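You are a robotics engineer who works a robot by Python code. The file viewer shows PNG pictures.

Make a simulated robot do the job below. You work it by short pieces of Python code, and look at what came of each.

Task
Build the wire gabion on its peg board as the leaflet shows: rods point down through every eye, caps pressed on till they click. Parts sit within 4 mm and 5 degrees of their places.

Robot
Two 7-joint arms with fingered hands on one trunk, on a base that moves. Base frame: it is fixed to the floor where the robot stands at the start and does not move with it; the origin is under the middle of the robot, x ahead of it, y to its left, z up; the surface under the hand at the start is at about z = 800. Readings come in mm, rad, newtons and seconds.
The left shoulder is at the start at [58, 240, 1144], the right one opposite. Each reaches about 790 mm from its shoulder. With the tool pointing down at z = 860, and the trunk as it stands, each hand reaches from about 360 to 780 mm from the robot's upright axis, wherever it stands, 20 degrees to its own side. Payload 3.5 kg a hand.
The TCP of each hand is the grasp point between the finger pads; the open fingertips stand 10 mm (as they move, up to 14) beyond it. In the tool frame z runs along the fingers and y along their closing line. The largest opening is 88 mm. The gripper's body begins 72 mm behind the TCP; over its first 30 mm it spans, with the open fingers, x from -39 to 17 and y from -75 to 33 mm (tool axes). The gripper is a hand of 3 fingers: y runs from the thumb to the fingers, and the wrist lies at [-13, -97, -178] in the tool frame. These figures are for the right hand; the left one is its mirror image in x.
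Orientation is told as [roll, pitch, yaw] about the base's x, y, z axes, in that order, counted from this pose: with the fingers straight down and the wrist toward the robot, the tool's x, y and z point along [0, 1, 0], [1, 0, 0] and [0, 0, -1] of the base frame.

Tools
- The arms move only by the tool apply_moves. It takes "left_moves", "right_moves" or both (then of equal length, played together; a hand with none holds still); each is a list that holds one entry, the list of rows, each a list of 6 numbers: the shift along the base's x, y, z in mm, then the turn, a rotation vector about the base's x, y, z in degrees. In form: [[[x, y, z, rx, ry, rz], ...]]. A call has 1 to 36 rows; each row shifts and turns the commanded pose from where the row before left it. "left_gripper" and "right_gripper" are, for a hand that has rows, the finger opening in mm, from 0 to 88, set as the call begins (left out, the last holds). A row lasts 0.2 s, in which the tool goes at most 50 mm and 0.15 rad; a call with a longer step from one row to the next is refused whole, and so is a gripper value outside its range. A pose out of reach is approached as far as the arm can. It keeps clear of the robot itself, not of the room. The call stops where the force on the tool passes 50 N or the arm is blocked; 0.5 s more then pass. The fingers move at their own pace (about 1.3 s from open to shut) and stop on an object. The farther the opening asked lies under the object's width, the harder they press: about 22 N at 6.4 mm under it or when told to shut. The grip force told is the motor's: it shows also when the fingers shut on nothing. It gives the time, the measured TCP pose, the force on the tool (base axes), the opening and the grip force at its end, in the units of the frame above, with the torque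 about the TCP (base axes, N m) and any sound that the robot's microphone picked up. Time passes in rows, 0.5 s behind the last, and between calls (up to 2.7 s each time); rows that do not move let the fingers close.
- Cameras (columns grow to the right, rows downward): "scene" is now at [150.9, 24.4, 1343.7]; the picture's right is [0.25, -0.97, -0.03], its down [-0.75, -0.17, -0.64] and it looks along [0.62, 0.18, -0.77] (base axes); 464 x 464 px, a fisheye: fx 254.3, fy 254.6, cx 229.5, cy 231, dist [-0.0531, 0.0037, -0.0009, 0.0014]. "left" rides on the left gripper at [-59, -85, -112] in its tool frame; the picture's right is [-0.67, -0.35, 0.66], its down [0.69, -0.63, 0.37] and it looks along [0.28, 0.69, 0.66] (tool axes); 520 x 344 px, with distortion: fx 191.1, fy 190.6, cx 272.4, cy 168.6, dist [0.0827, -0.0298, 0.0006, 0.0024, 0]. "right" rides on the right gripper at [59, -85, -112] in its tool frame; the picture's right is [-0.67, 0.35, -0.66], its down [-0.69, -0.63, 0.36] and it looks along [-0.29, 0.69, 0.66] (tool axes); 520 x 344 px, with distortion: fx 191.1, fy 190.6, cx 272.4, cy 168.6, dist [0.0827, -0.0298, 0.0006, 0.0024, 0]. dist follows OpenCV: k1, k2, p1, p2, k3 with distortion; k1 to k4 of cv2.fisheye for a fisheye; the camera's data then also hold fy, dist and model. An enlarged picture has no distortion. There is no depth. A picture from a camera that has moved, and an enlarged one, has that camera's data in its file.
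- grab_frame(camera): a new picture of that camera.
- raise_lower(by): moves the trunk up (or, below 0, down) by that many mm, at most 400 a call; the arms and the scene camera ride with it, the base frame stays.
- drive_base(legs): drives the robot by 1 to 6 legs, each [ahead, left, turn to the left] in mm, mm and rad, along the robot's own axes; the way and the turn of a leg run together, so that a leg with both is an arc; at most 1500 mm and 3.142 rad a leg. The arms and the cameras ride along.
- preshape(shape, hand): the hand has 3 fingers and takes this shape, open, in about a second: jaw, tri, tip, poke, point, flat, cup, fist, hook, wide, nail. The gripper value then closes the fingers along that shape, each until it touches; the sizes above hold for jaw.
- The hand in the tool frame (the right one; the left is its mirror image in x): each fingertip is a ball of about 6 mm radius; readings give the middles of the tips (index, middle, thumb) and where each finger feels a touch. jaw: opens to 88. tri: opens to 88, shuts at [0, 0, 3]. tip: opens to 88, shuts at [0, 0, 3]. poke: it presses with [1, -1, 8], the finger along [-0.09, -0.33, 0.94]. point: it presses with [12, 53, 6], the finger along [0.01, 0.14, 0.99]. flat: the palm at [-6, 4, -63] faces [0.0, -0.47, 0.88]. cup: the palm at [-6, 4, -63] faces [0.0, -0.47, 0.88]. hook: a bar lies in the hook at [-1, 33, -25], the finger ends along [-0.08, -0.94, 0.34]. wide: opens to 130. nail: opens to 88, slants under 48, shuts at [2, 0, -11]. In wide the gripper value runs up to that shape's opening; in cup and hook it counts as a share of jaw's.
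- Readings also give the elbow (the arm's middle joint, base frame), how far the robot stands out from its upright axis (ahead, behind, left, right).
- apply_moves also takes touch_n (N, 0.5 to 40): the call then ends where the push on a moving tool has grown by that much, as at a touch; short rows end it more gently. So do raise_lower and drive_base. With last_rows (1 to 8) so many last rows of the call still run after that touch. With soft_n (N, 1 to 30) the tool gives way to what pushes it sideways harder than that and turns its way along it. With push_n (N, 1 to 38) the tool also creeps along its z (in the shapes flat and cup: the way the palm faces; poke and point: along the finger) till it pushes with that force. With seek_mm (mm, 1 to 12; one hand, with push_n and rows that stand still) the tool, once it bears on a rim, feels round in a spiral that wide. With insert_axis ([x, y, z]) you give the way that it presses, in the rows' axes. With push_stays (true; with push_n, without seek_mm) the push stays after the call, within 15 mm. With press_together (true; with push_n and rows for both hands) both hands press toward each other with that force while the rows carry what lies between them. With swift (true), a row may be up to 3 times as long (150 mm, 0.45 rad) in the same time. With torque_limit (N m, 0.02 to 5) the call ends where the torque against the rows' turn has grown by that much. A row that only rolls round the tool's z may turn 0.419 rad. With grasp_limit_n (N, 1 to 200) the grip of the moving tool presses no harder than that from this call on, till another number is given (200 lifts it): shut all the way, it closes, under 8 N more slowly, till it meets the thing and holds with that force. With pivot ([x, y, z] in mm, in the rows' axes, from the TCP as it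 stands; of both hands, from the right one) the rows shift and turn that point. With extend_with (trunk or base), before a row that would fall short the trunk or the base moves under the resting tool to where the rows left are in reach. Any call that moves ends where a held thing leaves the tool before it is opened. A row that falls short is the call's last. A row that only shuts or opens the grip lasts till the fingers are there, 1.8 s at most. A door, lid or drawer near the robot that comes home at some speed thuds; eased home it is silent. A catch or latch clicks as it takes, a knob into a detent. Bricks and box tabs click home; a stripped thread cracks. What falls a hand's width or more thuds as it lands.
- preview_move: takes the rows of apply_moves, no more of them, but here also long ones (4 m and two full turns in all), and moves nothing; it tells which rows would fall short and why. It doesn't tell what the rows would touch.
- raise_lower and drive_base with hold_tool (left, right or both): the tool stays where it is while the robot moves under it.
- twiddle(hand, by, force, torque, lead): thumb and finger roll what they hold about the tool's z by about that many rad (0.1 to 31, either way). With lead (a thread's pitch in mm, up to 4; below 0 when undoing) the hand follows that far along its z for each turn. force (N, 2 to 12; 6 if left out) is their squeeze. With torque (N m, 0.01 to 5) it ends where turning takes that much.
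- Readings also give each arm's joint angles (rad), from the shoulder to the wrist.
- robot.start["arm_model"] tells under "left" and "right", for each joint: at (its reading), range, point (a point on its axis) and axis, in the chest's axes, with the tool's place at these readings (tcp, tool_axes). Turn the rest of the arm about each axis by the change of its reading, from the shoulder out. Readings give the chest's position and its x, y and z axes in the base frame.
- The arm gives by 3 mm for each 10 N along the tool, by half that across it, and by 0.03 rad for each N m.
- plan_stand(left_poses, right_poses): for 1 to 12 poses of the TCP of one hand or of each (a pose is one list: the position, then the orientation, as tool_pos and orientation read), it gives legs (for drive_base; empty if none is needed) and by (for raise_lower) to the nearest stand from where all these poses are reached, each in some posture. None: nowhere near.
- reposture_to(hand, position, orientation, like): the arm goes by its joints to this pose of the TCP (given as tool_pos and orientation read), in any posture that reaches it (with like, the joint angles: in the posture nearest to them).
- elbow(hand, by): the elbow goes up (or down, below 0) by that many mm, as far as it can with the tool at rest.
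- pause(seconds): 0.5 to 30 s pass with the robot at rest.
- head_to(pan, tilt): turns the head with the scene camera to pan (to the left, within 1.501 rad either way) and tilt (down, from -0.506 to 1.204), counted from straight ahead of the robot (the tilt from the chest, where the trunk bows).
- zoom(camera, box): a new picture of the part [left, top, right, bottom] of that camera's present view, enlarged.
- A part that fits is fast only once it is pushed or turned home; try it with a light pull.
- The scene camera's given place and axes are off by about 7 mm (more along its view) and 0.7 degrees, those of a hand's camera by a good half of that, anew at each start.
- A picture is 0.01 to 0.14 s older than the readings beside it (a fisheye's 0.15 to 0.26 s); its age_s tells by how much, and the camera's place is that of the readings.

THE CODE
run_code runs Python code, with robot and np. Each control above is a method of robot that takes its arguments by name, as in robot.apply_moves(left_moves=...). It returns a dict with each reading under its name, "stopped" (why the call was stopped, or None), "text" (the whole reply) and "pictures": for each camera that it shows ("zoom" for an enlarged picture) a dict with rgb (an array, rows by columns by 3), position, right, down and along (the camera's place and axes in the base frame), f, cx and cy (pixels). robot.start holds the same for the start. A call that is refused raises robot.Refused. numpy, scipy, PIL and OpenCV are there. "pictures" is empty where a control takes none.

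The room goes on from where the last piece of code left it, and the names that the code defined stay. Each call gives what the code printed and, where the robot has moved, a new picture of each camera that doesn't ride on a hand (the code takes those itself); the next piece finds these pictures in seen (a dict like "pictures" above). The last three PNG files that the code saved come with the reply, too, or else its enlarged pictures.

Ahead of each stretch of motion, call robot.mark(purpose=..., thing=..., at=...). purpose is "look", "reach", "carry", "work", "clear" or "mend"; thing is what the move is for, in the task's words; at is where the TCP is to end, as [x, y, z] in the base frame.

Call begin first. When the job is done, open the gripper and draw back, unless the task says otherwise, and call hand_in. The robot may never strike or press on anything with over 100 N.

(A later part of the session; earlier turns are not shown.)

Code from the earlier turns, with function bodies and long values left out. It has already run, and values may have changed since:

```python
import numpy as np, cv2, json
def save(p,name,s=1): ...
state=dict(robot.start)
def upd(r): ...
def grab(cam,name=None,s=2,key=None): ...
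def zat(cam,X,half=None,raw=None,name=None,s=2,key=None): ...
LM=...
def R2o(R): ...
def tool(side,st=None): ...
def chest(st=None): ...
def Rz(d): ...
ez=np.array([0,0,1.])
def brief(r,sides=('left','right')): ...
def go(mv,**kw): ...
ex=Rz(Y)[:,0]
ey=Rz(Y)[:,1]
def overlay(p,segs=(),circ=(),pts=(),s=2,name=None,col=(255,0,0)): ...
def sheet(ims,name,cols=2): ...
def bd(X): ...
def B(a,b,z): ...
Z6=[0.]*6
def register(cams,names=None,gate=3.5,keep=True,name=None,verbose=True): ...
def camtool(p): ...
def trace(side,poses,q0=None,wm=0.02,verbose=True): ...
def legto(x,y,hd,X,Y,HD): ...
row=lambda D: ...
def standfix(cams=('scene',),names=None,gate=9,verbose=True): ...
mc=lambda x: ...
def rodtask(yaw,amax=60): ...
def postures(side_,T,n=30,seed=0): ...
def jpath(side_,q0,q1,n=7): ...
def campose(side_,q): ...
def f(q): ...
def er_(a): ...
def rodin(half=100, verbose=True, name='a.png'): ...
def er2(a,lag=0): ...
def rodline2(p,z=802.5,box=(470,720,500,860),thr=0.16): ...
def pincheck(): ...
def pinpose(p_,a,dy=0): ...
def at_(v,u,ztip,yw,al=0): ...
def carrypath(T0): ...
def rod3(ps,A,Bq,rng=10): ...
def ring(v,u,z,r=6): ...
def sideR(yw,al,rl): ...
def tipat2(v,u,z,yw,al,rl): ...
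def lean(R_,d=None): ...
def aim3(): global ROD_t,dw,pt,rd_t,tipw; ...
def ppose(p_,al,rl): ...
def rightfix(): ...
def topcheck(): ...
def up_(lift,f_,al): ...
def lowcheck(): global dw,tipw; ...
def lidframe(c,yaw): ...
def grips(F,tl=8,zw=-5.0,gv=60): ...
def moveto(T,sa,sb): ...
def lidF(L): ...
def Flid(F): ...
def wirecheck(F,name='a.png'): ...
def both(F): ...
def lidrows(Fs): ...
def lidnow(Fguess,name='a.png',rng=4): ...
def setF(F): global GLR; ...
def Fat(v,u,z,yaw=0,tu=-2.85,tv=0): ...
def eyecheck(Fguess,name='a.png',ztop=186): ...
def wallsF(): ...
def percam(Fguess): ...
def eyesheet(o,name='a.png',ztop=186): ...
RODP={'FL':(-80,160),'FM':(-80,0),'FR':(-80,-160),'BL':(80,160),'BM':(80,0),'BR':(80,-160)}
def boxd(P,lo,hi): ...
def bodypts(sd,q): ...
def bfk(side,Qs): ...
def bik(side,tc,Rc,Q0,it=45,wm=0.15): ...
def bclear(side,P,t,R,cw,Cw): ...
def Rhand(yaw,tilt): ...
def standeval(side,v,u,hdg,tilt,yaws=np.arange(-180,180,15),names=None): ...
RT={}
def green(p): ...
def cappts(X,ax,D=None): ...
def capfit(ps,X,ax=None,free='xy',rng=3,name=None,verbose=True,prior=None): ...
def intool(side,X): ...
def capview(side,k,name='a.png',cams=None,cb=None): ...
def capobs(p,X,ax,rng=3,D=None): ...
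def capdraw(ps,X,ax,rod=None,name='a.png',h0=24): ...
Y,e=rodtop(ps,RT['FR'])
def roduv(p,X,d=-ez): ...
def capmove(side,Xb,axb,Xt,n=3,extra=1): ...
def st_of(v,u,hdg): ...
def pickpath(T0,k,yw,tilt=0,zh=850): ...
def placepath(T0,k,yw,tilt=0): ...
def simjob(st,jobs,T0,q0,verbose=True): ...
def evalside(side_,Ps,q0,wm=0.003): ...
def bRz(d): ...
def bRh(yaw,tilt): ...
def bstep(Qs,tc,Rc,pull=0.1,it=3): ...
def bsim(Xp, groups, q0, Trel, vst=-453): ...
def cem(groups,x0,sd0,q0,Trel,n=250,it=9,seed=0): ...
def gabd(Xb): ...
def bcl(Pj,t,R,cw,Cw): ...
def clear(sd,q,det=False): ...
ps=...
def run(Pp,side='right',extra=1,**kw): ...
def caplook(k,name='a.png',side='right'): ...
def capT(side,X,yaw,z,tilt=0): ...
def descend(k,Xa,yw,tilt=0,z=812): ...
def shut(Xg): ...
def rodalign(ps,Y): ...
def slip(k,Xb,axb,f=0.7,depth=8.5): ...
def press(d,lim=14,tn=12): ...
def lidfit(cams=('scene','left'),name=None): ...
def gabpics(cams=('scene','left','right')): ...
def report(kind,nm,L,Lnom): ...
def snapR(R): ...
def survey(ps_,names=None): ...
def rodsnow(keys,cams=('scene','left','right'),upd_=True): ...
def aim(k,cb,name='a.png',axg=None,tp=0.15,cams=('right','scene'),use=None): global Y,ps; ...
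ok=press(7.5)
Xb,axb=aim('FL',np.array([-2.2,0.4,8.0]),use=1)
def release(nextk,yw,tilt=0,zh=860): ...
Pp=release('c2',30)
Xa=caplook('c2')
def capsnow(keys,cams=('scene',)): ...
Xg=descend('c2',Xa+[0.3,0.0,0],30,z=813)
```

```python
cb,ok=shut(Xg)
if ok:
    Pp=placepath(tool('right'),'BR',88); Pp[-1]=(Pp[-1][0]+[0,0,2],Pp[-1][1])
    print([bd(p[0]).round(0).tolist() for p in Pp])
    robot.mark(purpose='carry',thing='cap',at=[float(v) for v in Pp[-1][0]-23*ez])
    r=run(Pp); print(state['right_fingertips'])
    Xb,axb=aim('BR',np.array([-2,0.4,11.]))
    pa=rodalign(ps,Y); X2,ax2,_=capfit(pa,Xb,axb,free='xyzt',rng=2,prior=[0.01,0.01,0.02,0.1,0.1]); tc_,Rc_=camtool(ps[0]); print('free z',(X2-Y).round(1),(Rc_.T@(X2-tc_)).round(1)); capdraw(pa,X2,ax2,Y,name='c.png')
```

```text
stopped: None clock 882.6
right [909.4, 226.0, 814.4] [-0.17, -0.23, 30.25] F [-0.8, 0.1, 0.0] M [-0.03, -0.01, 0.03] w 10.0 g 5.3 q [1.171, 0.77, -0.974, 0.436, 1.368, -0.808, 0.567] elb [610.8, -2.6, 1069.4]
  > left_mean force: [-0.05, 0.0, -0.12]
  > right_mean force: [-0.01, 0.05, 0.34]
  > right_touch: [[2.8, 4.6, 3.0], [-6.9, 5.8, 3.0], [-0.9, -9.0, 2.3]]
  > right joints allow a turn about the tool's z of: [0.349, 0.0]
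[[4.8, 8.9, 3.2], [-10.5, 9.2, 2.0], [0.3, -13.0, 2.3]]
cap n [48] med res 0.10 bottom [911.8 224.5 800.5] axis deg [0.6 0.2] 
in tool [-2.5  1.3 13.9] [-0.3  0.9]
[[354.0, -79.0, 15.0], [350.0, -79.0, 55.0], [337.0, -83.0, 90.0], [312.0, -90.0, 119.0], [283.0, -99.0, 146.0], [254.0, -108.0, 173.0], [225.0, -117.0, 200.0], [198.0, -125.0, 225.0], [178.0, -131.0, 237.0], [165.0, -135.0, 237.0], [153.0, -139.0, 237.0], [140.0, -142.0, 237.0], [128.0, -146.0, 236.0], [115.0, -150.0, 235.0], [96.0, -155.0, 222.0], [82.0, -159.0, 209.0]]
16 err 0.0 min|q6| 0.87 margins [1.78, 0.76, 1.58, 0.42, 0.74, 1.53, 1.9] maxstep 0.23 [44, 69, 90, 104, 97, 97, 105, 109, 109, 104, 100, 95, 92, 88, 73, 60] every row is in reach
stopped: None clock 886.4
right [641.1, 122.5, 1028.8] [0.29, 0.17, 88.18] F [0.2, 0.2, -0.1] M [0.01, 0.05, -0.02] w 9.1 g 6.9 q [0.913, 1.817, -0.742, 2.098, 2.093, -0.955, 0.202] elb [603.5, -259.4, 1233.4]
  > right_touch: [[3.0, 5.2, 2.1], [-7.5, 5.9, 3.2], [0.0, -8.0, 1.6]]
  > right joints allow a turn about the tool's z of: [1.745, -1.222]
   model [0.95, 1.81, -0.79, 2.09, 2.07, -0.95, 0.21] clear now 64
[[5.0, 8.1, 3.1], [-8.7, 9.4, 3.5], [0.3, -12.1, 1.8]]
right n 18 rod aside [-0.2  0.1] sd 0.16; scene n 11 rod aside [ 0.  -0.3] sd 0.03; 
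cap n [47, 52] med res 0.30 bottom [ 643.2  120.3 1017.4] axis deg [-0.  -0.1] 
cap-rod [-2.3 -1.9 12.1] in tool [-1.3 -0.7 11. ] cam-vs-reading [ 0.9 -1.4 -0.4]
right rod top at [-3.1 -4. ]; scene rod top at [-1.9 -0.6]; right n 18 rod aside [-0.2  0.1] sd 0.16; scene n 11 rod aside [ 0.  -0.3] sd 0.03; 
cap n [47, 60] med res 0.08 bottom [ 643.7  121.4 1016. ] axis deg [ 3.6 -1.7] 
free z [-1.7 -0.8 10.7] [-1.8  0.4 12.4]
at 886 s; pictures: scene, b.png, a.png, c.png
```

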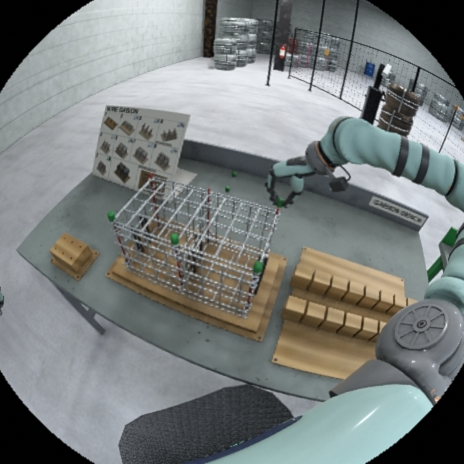

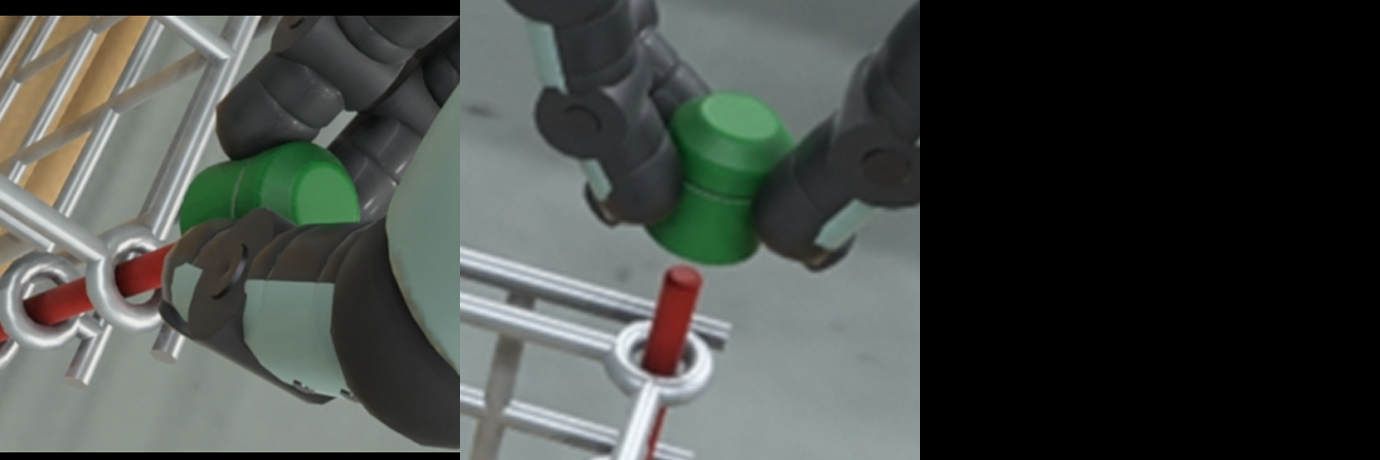

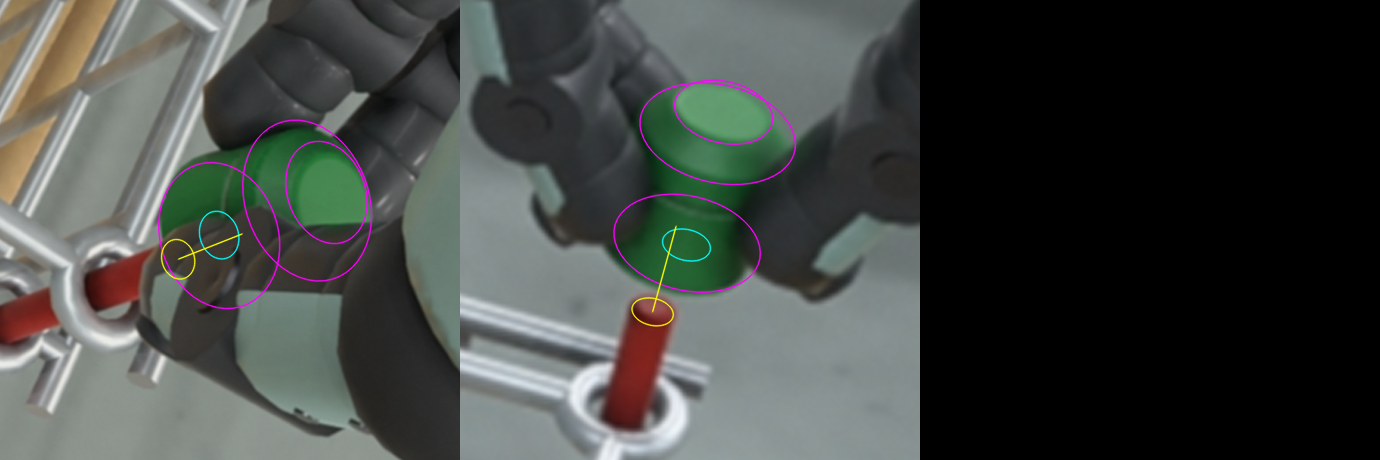

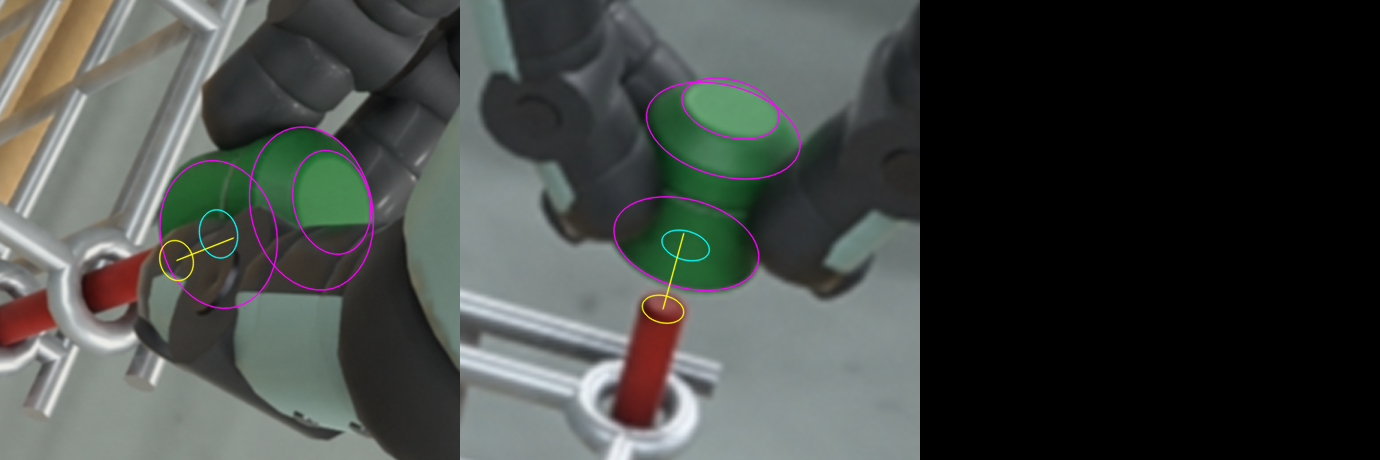

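```python
cb=slip('BR',X2,ax2)
def aim2(k,cb,name='a.png'):
    global Y,ps
    register(['right','scene'],verbose=False); ps,Xc=capview('right',k,cb=cb,cams=['right','scene'],name='b.png'); tc_,Rc_=camtool(ps[0]); Y=RT[k].copy(); pa=rodalign(ps,Y)
    X2,ax2,_=capfit(pa,tc_+Rc_@cb,free='xyzt',rng=2.5,prior=[0.01,0.01,0.02,0.1,0.1]); print('cap-rod',(X2-Y).round(1),'in tool',(Rc_.T@(X2-tc_)).round(1),'board',(bd(X2)-[*RODP[k],0]).round(1)); capdraw(pa,X2,ax2,Y,name=name); return X2,ax2
X2,ax2=aim2('BR',np.array([-1.8,0.4,12.]))
```

```text
stopped: None clock 889.0
right [645.7, 123.0, 1010.2] [-2.12, 1.38, 88.12] F [-0.6, -0.3, -0.6] M [0.04, 0.01, 0.02] w 9.0 g 7.4 q [0.895, 1.782, -0.761, 2.112, 1.972, -0.949, 0.253] elb [607.4, -254.9, 1228.2]
  > right_touch: [[2.6, 5.0, 1.6], [-7.0, 6.3, 1.9], [-1.2, -8.0, 2.2]]
  > right joints allow a turn about the tool's z of: [1.571, -1.396]
[[5.0, 8.1, 3.1], [-8.7, 9.4, 3.5], [0.3, -12.1, 1.8]]
right n 11 rod aside [ 0.2 -0.2] sd 0.16; scene no rod; 
cap n [47, 57] med res 0.10 bottom [646.4 122.2 996.9] axis deg [ 4.3 -0. ] 
cap-rod [ 0.9 -0.  -8.4] in tool [-0.7  0.3 11.8] board [  4.9   0.7 177.4]
at 889 s; pictures: scene, b.png, a.png
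```

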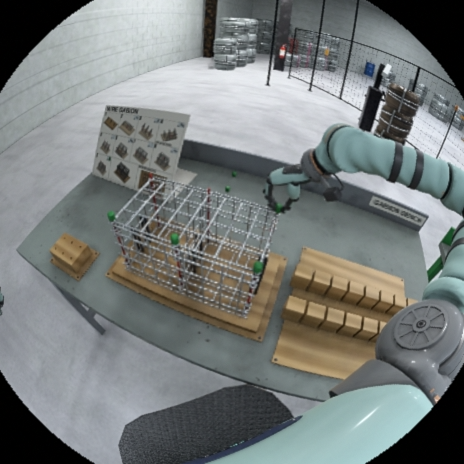

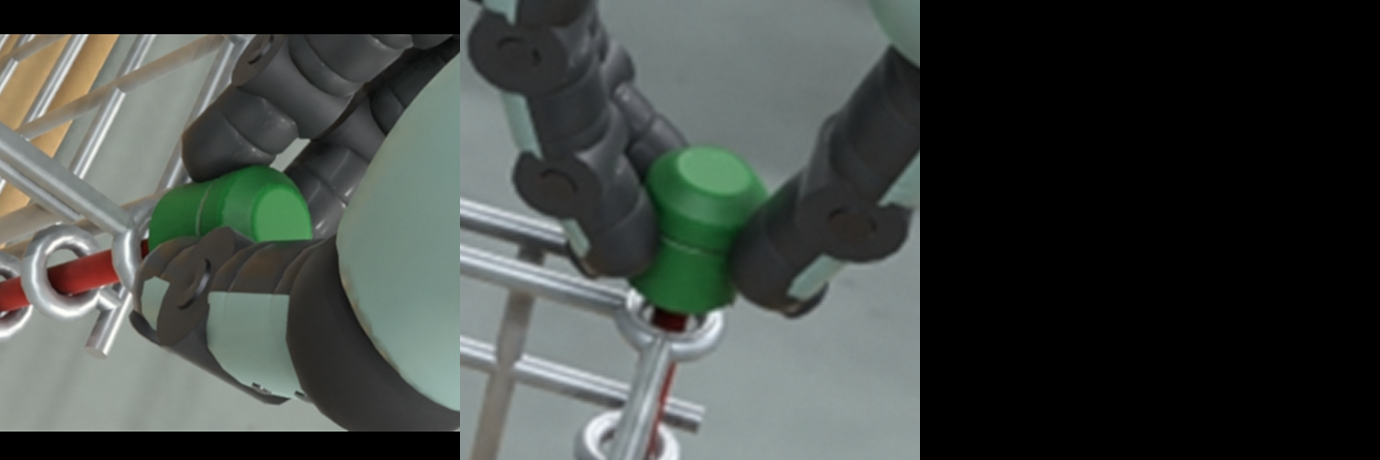

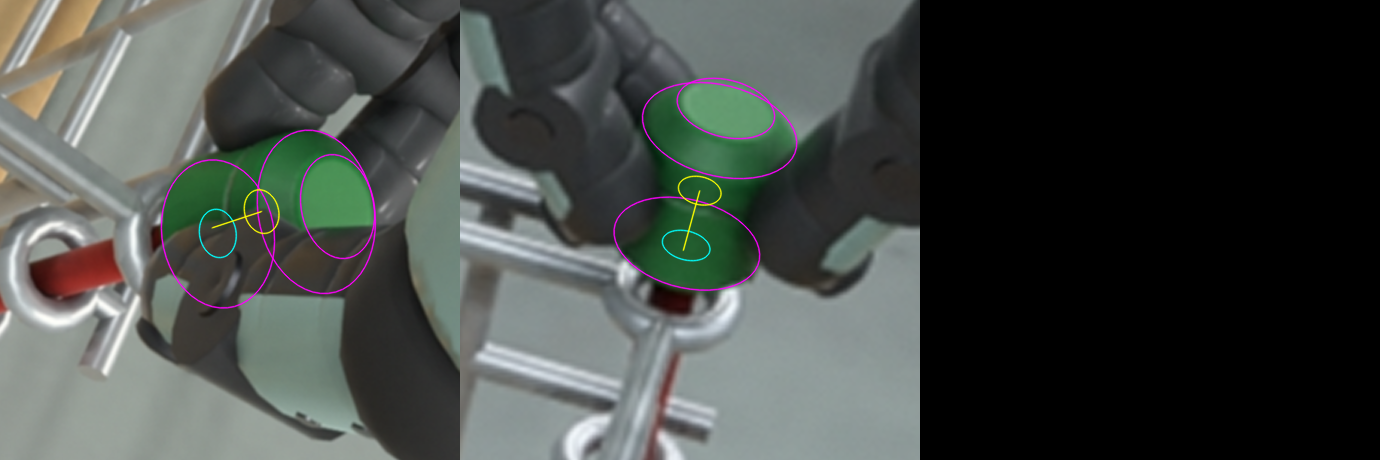

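```python
t_,R_=tool('right')
r=go({'right_moves':[[Z6]+[row(-1.5*ex-0.1*ey)]*5+[Z6]]},touch_n=6,grasp_limit_n=12,right_gripper=0); print((tool('right')[0]-t_).round(1))
RT['BR']=B(78,-160,185.8)
X2,ax2=aim2('BR',np.array([-2.5,0.4,11.5]))
register(['scene','left'],verbose=False); capsnow(['FL','FM','FR']); F=lidfit(('scene','left')); rodsnow(['BL','BM'],cams=('scene',),upd_=False)
```

```text
stopped: None clock 890.9
right [638.9, 123.3, 1009.5] [-2.12, 1.38, 88.12] F [0.8, -0.5, 0.2] M [0.0, -0.01, -0.01] w 8.5 g 9.8 q [0.895, 1.789, -0.759, 2.14, 1.953, -0.942, 0.281] elb [606.2, -255.2, 1224.9]
  > right_touch: [[3.3, 4.8, 2.3], [-7.7, 5.3, 3.0], [-1.5, -7.9, 1.9]]
  > right joints allow a turn about the tool's z of: [1.571, -1.396]
[-6.8  0.3 -0.7]
right n 11 rod aside [ 0.6 -0.5] sd 0.02; scene no rod; 
cap n [45, 56] med res 0.09 bottom [640.3 121.7 998.3] axis deg [-1.8 -1.4] 
cap-rod [ 0.7  0.8 -7. ] in tool [-1.5  0.4 11. ] board [ -1.2   0.8 178.8]
FL [  2.8  -1.1 175.4]; FM [  3.1  -0.8 175.4]; FR [  3.1  -0.5 175.4]; 
lid [  1.9   0.  170.5] [-0.04, 0.03, -0.06] score 0.21 10
BL [('scene', [1.7, 1.5])]
BM [('scene', [2.0, 0.6])]
at 891 s; pictures: scene, b.png, a.png
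```

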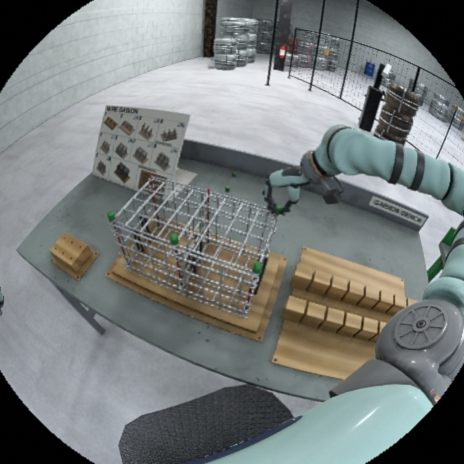

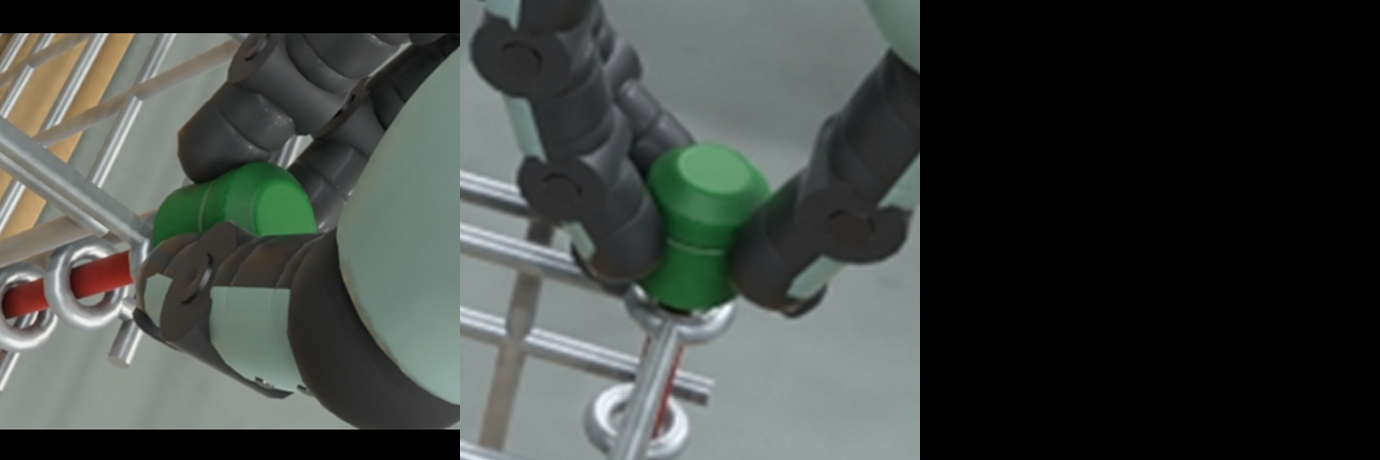

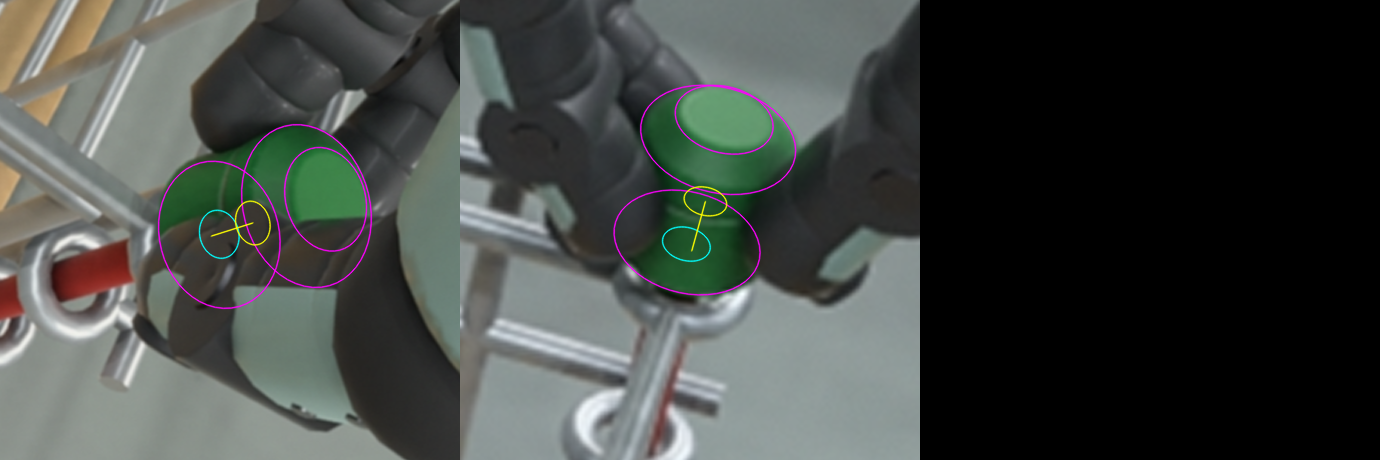

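```python
t_,R_=tool('right')
r=go({'right_moves':[[row(-1.1*ex)]*2+[Z6,Z6]]},touch_n=6); print((tool('right')[0]-t_).round(1))
register(['scene','left'],verbose=False); capsnow(['FL','FM','FR']); F=lidfit(('scene','left')); rodsnow(['BL','BM'],cams=('scene',),upd_=False)
RT['BR']=B(77.5,-160,185.8)
X2,ax2=aim2('BR',np.array([-1.5,0.4,11.]))
```

```text
stopped: None clock 891.9
right [636.2, 123.0, 1009.6] [-2.29, 1.49, 88.18] F [1.7, -0.5, -1.2] M [-0.01, -0.02, 0.02] w 8.6 g 12.0 q [0.895, 1.791, -0.759, 2.147, 1.948, -0.942, 0.291] elb [605.9, -255.9, 1228.0]
  > left_mean force: [-0.02, 0.25, -0.21]
  > right_mean force: [1.78, -0.48, -0.42]
  > right_touch: [[1.8, 5.0, 1.6], [-7.2, 6.3, 4.1], [-0.4, -7.6, 1.8]]
  > right joints allow a turn about the tool's z of: [1.571, -1.396]
[-2.7 -0.3  0.1]
FL [  0.9  -0.9 175.4]; FM [  1.3  -0.1 175.4]; FR [ -0.1  -0.3 175.4]; 
lid [  0.5   0.5 170.4] [-0.01, -0.0, -0.29] score 0.21 10
BL [('scene', [0.3, 1.3])]
BM [('scene', [0.1, 0.4])]
right n 10 rod aside [ 0.2 -0.1] sd 0.06; scene no rod; 
cap n [46, 54] med res 0.12 bottom [639.4 121.5 997.1] axis deg [2.6 2.7] 
cap-rod [ 0.3  0.7 -8.2] in tool [-1.8  0.5 11.4] board [ -2.2   0.7 177.6]
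at 892 s; pictures: scene, b.png, a.png
```

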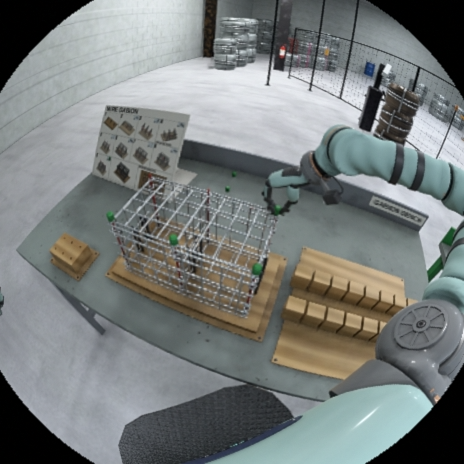

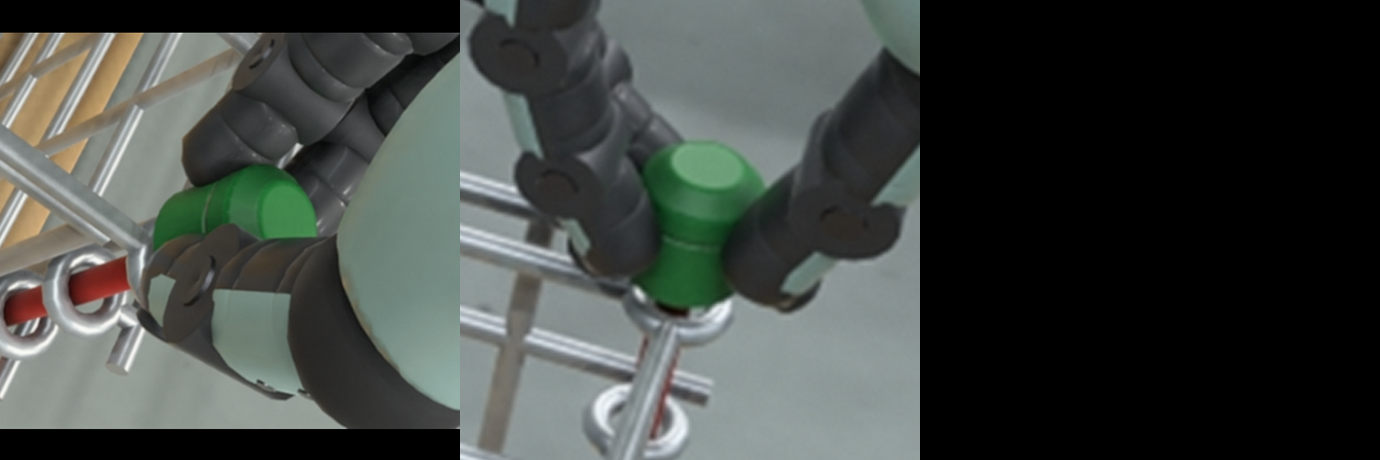

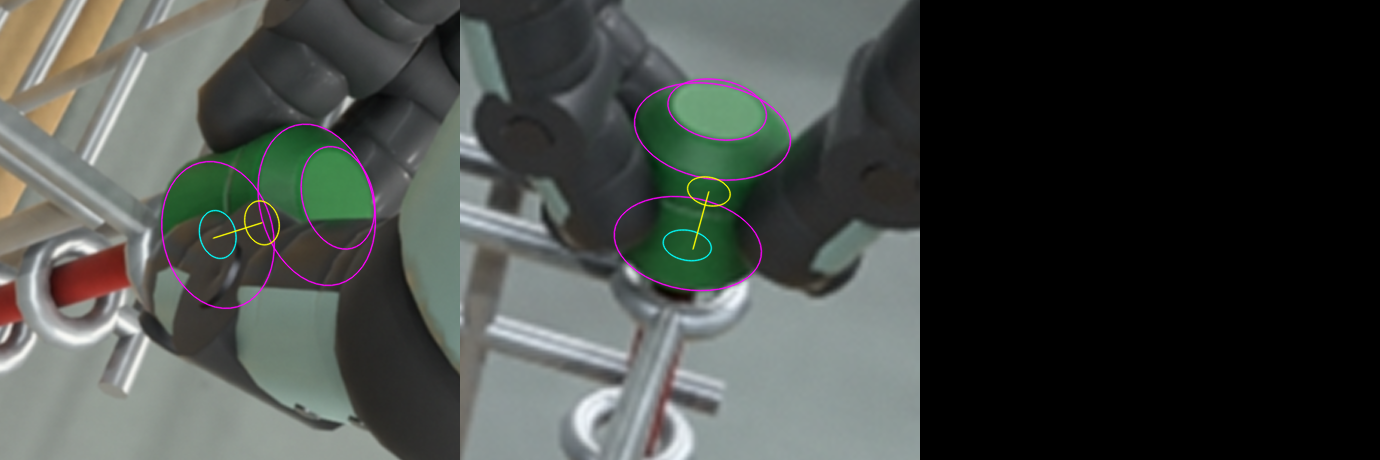

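```python
def press(d,lim=14,tn=12,pre=None):
    t1_,_=tool('right'); n=int(np.ceil(d/1.1)); state.pop('heard',None); R0=[row(pre)] if pre is not None else []
    r=go({'right_moves':[R0+[row([0,0,-d/n])]*n+[Z6]]},touch_n=tn,grasp_limit_n=lim,right_gripper=0)
    print(state['right_fingertips'],'down',(tool('right')[0]-t1_).round(1)); return 'snap' in r['text'] or 'click' in r['text']
ok=press(8.5,pre=2.6*ex-0.5*ey); print(ok)
RT['BR']=B(79.5,-160,185.8)
X2,ax2=aim2('BR',np.array([-1.8,0.4,9.]))
```

```text
stopped: None clock 894.1
right [637.9, 123.2, 1005.4] [-2.41, 1.26, 88.06] F [0.2, -0.5, 9.7] M [0.08, -0.06, -0.04] w 9.2 g 14.5 q [0.885, 1.782, -0.763, 2.14, 1.932, -0.927, 0.281] elb [607.7, -254.9, 1221.7]
  > right_touch: [[2.6, 4.8, 2.6], [-8.6, 5.9, 5.8], [-0.4, -7.1, 0.2]]
  > right joints allow a turn about the tool's z of: [1.571, -1.396]
  > heard: snap
[[4.6, 6.5, 3.3], [-11.1, 7.6, 1.8], [0.9, -10.9, 0.9]] down [ 1.7  0.2 -4.2]
True
right n 10 rod aside [-0.8  0.7] sd 0.06; scene no rod; 
cap n [45, 48] med res 0.14 bottom [642.2 122.2 993.7] axis deg [-3.1 -0.4] 
cap-rod [  1.2   1.3 -11.6] in tool [-3.5  0.3 10.6] board [  0.8   1.2 174.2]
at 894 s; pictures: scene, b.png, a.png
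```

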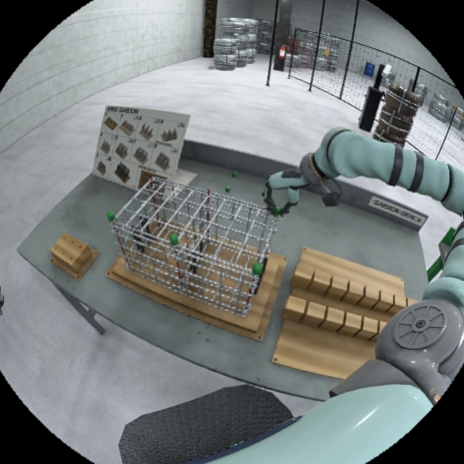

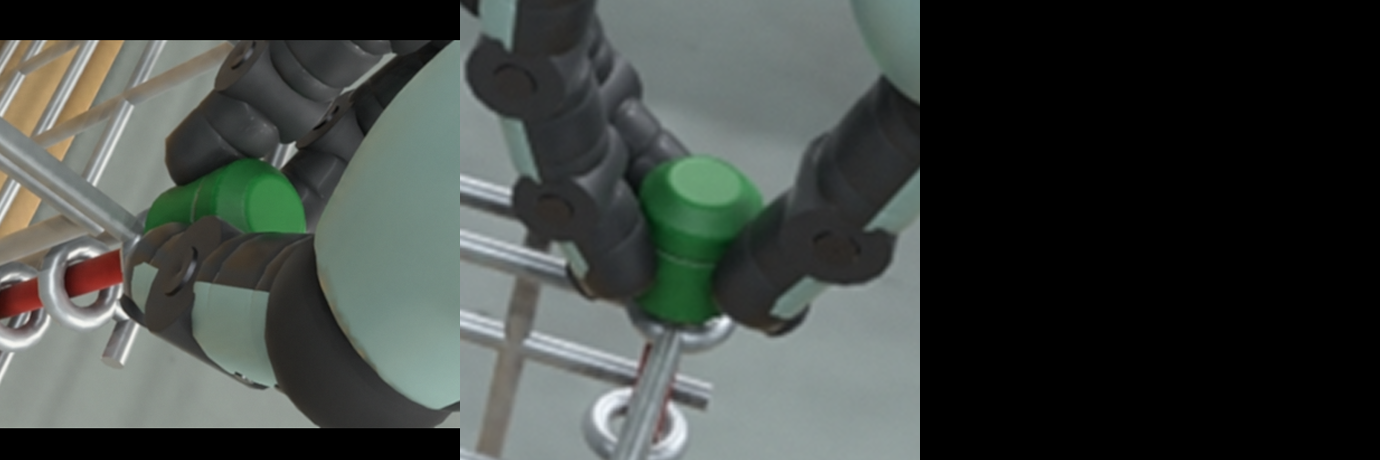

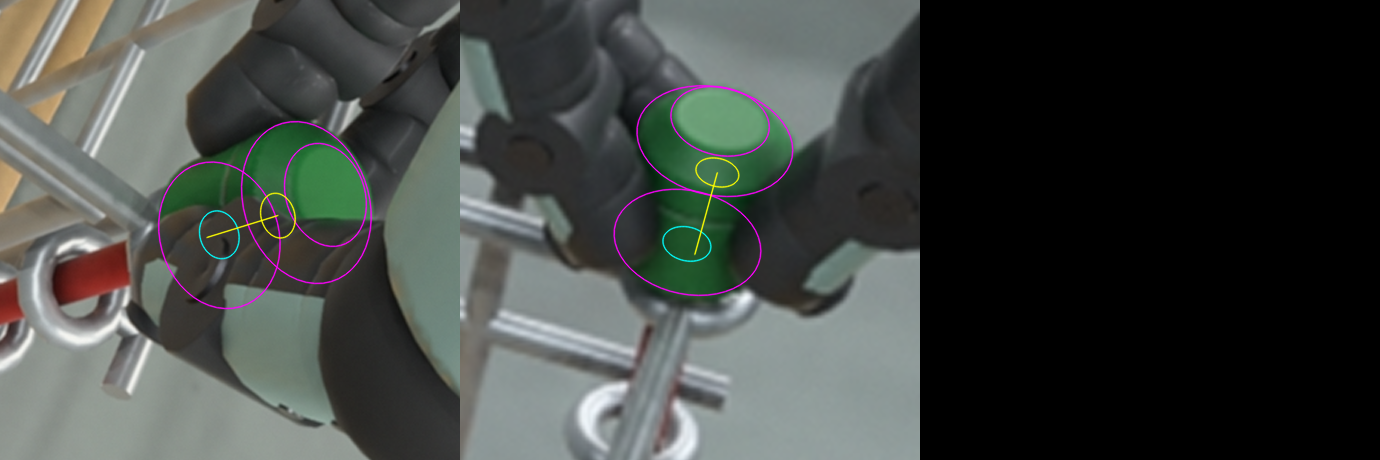

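```python
c_,C_=chest(); x,y,hd=state['robot x, y, heading']; sa=(x,y,np.degrees(hd))
t_,R_=tool('right'); Tq=(t_*[1,1,0]+[0,0,1060],Rhand(88,0)); q1_=trace('right',[Tq],wm=0.003,verbose=False)[-1]
Trel=(Rz(-sa[2])@(Tq[0]-[x,y,0]),88-sa[2]); res={}
for nm,G_,x0 in(('A',[[('c1','BM'),('c5','BL')]],[-70,57,10,100,0,19,87,8]),('B',[[('c5','BM'),('c1','BL')]],[-70,58,15,100,8,30,85,0]),('C',[[('c5','BL'),('c1','BM')]],[-70,58,15,90,8,20,100,0]),('D',[[('c1','BL'),('c5','BM')]],[-70,58,20,90,0,15,100,8])):
    b=cem(G_,x0,[25,4,15,15,3,15,15,3],q1_,Trel,n=200,it=10); res[nm]=b; print(nm,round(b[0],1),b[1].round(0).tolist(),b[2].round(2).tolist(),round(b[3],1))
```

```text
A 23.6 [-66.0, 55.0, -5.0, 96.0, -3.0, 19.0, 88.0, 4.0] [0.29, 0.65, 14.01, 10.13] 31.4
B 21.5 [-81.0, 55.0, 13.0, 98.0, 6.0, 46.0, 78.0, -7.0] [0.25, 0.56, 14.37, 11.1] 28.1
C 15.5 [-89.0, 58.0, 20.0, 106.0, 11.0, 32.0, 100.0, -5.0] [0.3, 0.56, 11.04, 0.16] 27.9
D 19.5 [-69.0, 56.0, 51.0, 71.0, -4.0, 15.0, 98.0, 7.0] [0.25, 0.52, 14.0, 5.15] 25.6
at 894 s; pictures: none, as the robot has not moved
```

```python
for (v2,u2,h2),jobs in(((-450,-70,60),[('c5',20,'BL',95,8),('c1',35,'BM',100)]),((-448,-60,62),[('c5',20,'BL',95,8),('c1',35,'BM',102)]),((-448,-80,62),[('c5',22,'BL',95,8),('c1',40,'BM',100)]),((-448,-80,62),[('c1',40,'BL',85),('c5',20,'BM',102,8)]),((-448,-80,62),[('c1',45,'BM',100),('c5',20,'BL',90,8)])):
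    st2=st_of(v2,u2,h2); T1_=moveto(Tq,sa,st2); print('stand2',v2,u2,h2,bd(T1_[0]).round(0),np.degrees(R2o(T1_[1])).round(0))
    simjob(st2,jobs,T1_,q1_)
c_,C_=chest()
```

```text
stand2 -450 -70 60 [ 44. 153. 240.] [  0.   0. 101.]
c5 20 err 0.1 min|q6| 0.59 margins [1.93, 0.6, 1.65, 0.4, 0.75, 1.8, 1.61] maxstep 0.21 clear 21 end 17 [0.84, 1.15, -0.92, 0.57, 1.3, -0.59, 0.78] elb [  82. -110.  250.]
BL 21 err 0.1 min|q6| 0.61 margins [1.93, 0.61, 1.65, 0.43, 0.74, 1.71, 1.57] maxstep 0.22 clear 43 end 34 [0.85, 1.85, -0.85, 2.08, 1.9, -0.61, 0.16] elb [  65. -237.  415.]
c1 18 err 0.1 min|q6| 0.59 margins [1.8, 0.63, 1.56, 0.43, 0.82, 1.79, 1.99] maxstep 0.16 clear 55 end 43 [0.65, 1.48, -1.01, 1.23, 1.37, -0.59, 0.91] elb [  86. -199.  306.]
BM 18 err 0.1 min|q6| 0.62 margins [1.65, 0.21, 1.05, 0.29, 0.26, 1.94, 2.05] maxstep 0.21 clear 46 end 34 [1.3, 2.32, -1.51, 2.23, 2.5, -0.73, -0.59] elb [ -23. -331.  467.]
stand2 -448 -60 62 [ 38. 180. 240.] [  0.   0. 103.]
c5 21 err 0.1 min|q6| 0.56 margins [1.88, 0.55, 1.6, 0.39, 0.74, 1.85, 1.61] maxstep 0.19 clear 31 end 22 [0.76, 1.26, -0.96, 0.69, 1.31, -0.56, 0.88] elb [  89. -116.  261.]
BL 21 err 0.1 min|q6| 0.50 margins [1.87, 0.48, 1.56, 0.38, 0.65, 1.84, 1.56] maxstep 0.24 clear 45 end 34 [0.92, 1.97, -1.0, 2.14, 1.97, -0.5, 0.06] elb [  56. -229.  439.]
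c1 18 err 0.1 min|q6| 0.49 margins [1.78, 0.5, 1.47, 0.38, 0.74, 1.92, 2.03] maxstep 0.17 clear 69 end 55 [0.62, 1.57, -1.1, 1.29, 1.37, -0.49, 0.95] elb [  89. -187.  325.]
BM 19 err 0.1 min|q6| 0.52 margins [1.54, 0.13, 0.93, 0.28, 0.23, 1.88, 2.05] maxstep 0.18 clear 46 end 34 [1.41, 2.41, -1.64, 2.23, 2.52, -0.81, -0.65] elb [ -32. -328.  459.]
stand2 -448 -80 62 [ 38. 160. 240.] [  0.   0. 103.]
c5 20 err 0.1 min|q6| 0.57 margins [1.9, 0.57, 1.63, 0.4, 0.75, 1.85, 1.64] maxstep 0.20 clear 23 end 15 [0.8, 1.2, -0.93, 0.62, 1.34, -0.57, 0.77] elb [  87. -119.  254.]
BL 21 err 0.1 min|q6| 0.57 margins [1.9, 0.57, 1.63, 0.42, 0.73, 1.76, 1.59] maxstep 0.22 clear 45 end 34 [0.86, 1.89, -0.89, 2.09, 1.89, -0.57, 0.17] elb [  67. -235.  423.]
c1 17 err 0.1 min|q6| 0.50 margins [1.78, 0.58, 1.52, 0.42, 0.82, 1.88, 2.09] maxstep 0.16 clear 63 end 51 [0.63, 1.53, -1.05, 1.23, 1.48, -0.5, 0.74] elb [  91. -199.  314.]
BM 18 err 0.1 min|q6| 0.53 margins [1.65, 0.18, 1.03, 0.27, 0.26, 1.95, 2.21] maxstep 0.18 clear 46 end 34 [1.3, 2.36, -1.53, 2.24, 2.49, -0.72, -0.58] elb [ -20. -332.  469.]
stand2 -448 -80 62 [ 38. 160. 240.] [  0.   0. 103.]
c1 17 err 0.1 min|q6| 0.51 margins [1.77, 0.55, 1.54, 0.42, 0.73, 1.84, 2.2] maxstep 0.11 clear 62 end 50 [0.61, 1.52, -1.02, 1.23, 1.47, -0.51, 0.74] elb [  90. -200.  313.]
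BL 17 err 0.1 min|q6| 0.54 margins [1.77, 0.61, 1.55, 0.42, 0.88, 1.81, 2.0] maxstep 0.12 clear 46 end 35 [0.86, 1.8, -0.77, 2.1, 1.75, -0.91, 0.64] elb [  77. -220.  406.]
c5 20 err 0.1 min|q6| 0.59 margins [1.92, 0.65, 1.64, 0.42, 0.97, 1.66, 1.46] maxstep 0.20 clear 23 end 16 [0.8, 1.2, -0.93, 0.62, 1.29, -0.59, 0.85] elb [  87. -118.  254.]
BM 22 err 0.1 min|q6| 0.39 margins [1.35, 0.12, 0.74, 0.29, 0.23, 1.96, 1.67] maxstep 0.33 clear 45 end 34 [1.61, 2.41, -1.83, 2.22, 2.55, -0.75, -0.75] elb [ -28. -356.  433.]
stand2 -448 -80 62 [ 38. 160. 240.] [  0.   0. 103.]
c1 16 err 0.1 min|q6| 0.47 margins [1.77, 0.55, 1.54, 0.42, 0.73, 1.84, 2.32] maxstep 0.12 clear 63 end 51 [0.61, 1.52, -1.03, 1.2, 1.64, -0.47, 0.49] elb [  90. -200.  312.]
BM 17 err 0.1 min|q6| 0.49 margins [1.69, 0.18, 1.06, 0.27, 0.24, 1.97, 2.39] maxstep 0.18 clear 46 end 34 [1.26, 2.36, -1.5, 2.24, 2.52, -0.7, -0.61] elb [ -20. -330.  473.]
c5 21 err 0.2 min|q6| 0.16 margins [1.59, 0.0, 1.12, 0.28, 0.27, 2.0, 1.65] maxstep 0.48 clear 17 end 11 [0.78, 1.18, -0.84, 0.62, 1.24, -0.62, 0.84] elb [  86. -119.  250.]
BL 21 err 0.1 min|q6| 0.59 margins [1.83, 0.57, 1.73, 0.39, 0.87, 1.68, 1.5] maxstep 0.21 clear 41 end 34 [0.76, 1.89, -0.79, 2.13, 1.72, -0.59, 0.42] elb [  67. -237.  423.]
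at 894 s; pictures: none, as the robot has not moved
```

```python
t_,R_=tool('right'); robot.mark(purpose='clear',thing='cap',at=[float(v) for v in Tq[0]])
go({'right_moves':[[row([0,0,5.0])]]})
t_,R_=tool('right'); Pp=[(t_+[0,0,h],R_) for h in(1.5,14,36)]+[(t_*[1,1,0]+[0,0,1062],Rhand(88,0))]
r=run(Pp,extra=0,right_gripper=26)
register(['scene','left'],verbose=False); capsnow(['FL','FM','FR','BR']); F=lidfit(('scene','left')); rodsnow(['BL','BM'],cams=('scene',))
ST2=st_of(-451,-62,61); x,y,hd=state['robot x, y, heading']; leg=legto(x,y,hd,ST2[0],ST2[1],np.radians(ST2[2])); print(leg)
robot.mark(purpose='reach',thing='cap',at=[float(v) for v in capT('right',LM['c5'],20,813,8)[0]])
r=upd(robot.drive_base(legs=[leg])); brief(r); state['stand']+=1
r=upd(robot.head_to(pan=-0.68,tilt=0.65)); c_,C_=chest()
print(state['robot x, y, heading'],ST2,np.radians(ST2[2])); standfix(('scene',))
save(grab('scene'),'a.png',2)
```

```text
stopped: None clock 894.7
right [638.4, 123.8, 1005.0] [-2.29, 1.49, 88.06] F [-0.5, -0.1, 0.7] M [0.05, 0.01, 0.0] w 8.7 g 13.4 q [0.887, 1.789, -0.761, 2.142, 1.941, -0.932, 0.281] elb [608.5, -255.5, 1224.4]
  > right_touch: [[2.3, 4.8, 1.6], [-7.9, 6.3, 5.2], [-0.6, -7.0, 1.2]]
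  > right joints allow a turn about the tool's z of: [1.571, -1.396]
4 err 0.1 min|q6| 0.96 margins [1.99, 0.76, 1.8, 0.39, 0.71, 1.8, 2.7] maxstep 0.11 [38, 50, 72, 92] every row is in reach
stopped: None clock 896.1
right [636.9, 121.7, 1063.8] [-0.11, -0.23, 87.55] F [-0.1, 0.1, 0.9] M [0.01, 0.01, 0.02] w 24.1 g 0.0 q [0.962, 1.841, -0.693, 2.096, 2.162, -1.035, 0.248] elb [597.3, -260.7, 1242.9]
  > right joints allow a turn about the tool's z of: [1.745, -1.047]
   model [0.98, 1.8, -0.71, 2.08, 2.15, -1.06, 0.26] clear now 97
FL [  0.9  -1.3 175.4]; FM [  1.2  -0.7 175.4]; FR [ -0.2  -0.6 175.4]; BR [  0.7   0.3 175.4]; 
lid [  0.2  -0.1 170.4] [-0.03, 0.02, -0.33] score 0.21 10
BL [('scene', [0.7, 0.9])]
BM [('scene', [-0.2, -0.1])]
[162.5238254193572, 112.7290162010446, 0.2530117014186508]
stopped: None clock 898.2
left [15.1, 592.2, 1090.1] [0.0, -0.11, -23.95] F [-0.3, 0.8, 0.3] M [-0.03, 0.02, 0.02] w 26.5 g 0.0 q [2.15, 1.801, -1.852, 2.157, -1.051, 1.311, 1.754] elb [-312.9, 490.8, 1278.2]
right [569.4, 444.4, 1062.1] [-0.17, -0.06, 102.16] F [-0.5, -0.6, 0.5] M [-0.02, 0.01, -0.02] w 26.9 g 0.0 q [0.963, 1.841, -0.693, 2.096, 2.164, -1.037, 0.248] elb [627.1, 60.5, 1244.4]
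[103.6, 166.3, 1.155] (np.float64(103.95341858975566), np.float64(171.2721767398105), 66.12) 1.1540117014186508
{'sFL': [0.2, 0.3], 'sBL': [-0.2, 1.0], 'sBR': [-0.6, -0.0], 'rBL': [0.7, 0.3], 'bFL': [0.5, 0.3], 'bFR': [0.4, 0.4], 'bBR': [0.1, 0.4]}
at 899 s; pictures: scene, a.png
```

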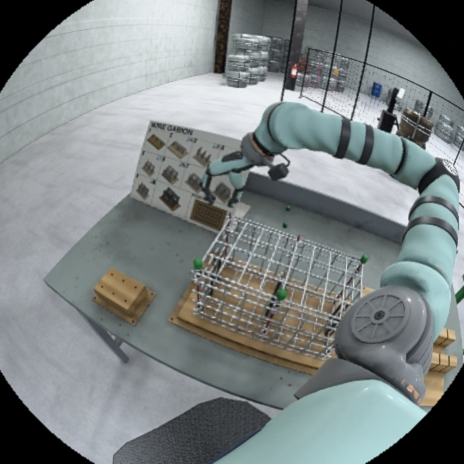

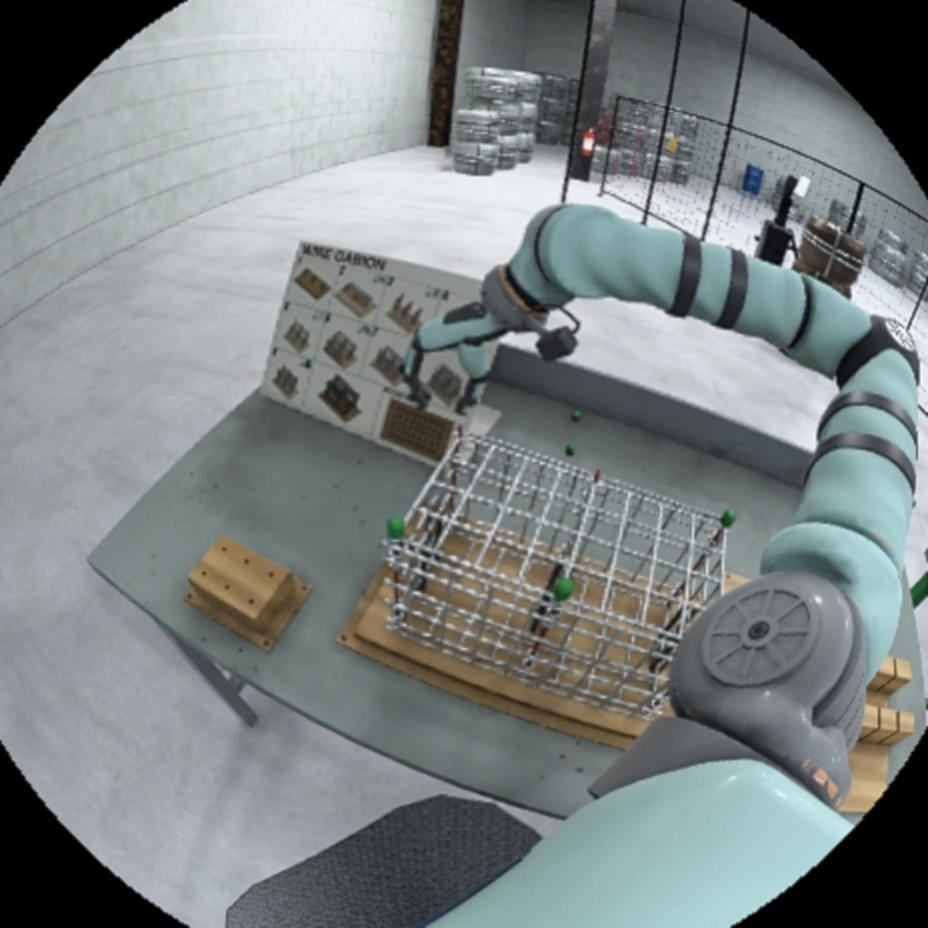

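```python
register(['scene'],verbose=False)
p_=zat('scene',LM['c5']+[20,0,30],half=45)
Ls=[np.array([B(v,u,z) for u in(-60,160)]) for v,z in((470,-19.5),(480,-19.5),(490,-19.5))]
im=overlay(p_,Ls,s=1.5)
t_,R_=tool('right'); p2=zat('scene',t_+[0,0,40],half=40)
grid=[np.array([t_+R_@[0,y_,z_] for z_ in(10,-100)]) for y_ in(20,30,40,50)]+[np.array([t_+R_@[0,y_,z_] for y_ in(0,50)]) for z_ in(0,-20,-40,-60,-80)]
sheet([im,overlay(p2,grid,s=1.5)],'a.png')
print(bd(LM['c5']))
```

```text
[438.1  52.7 -11.5]
at 899 s; pictures: a.png
```

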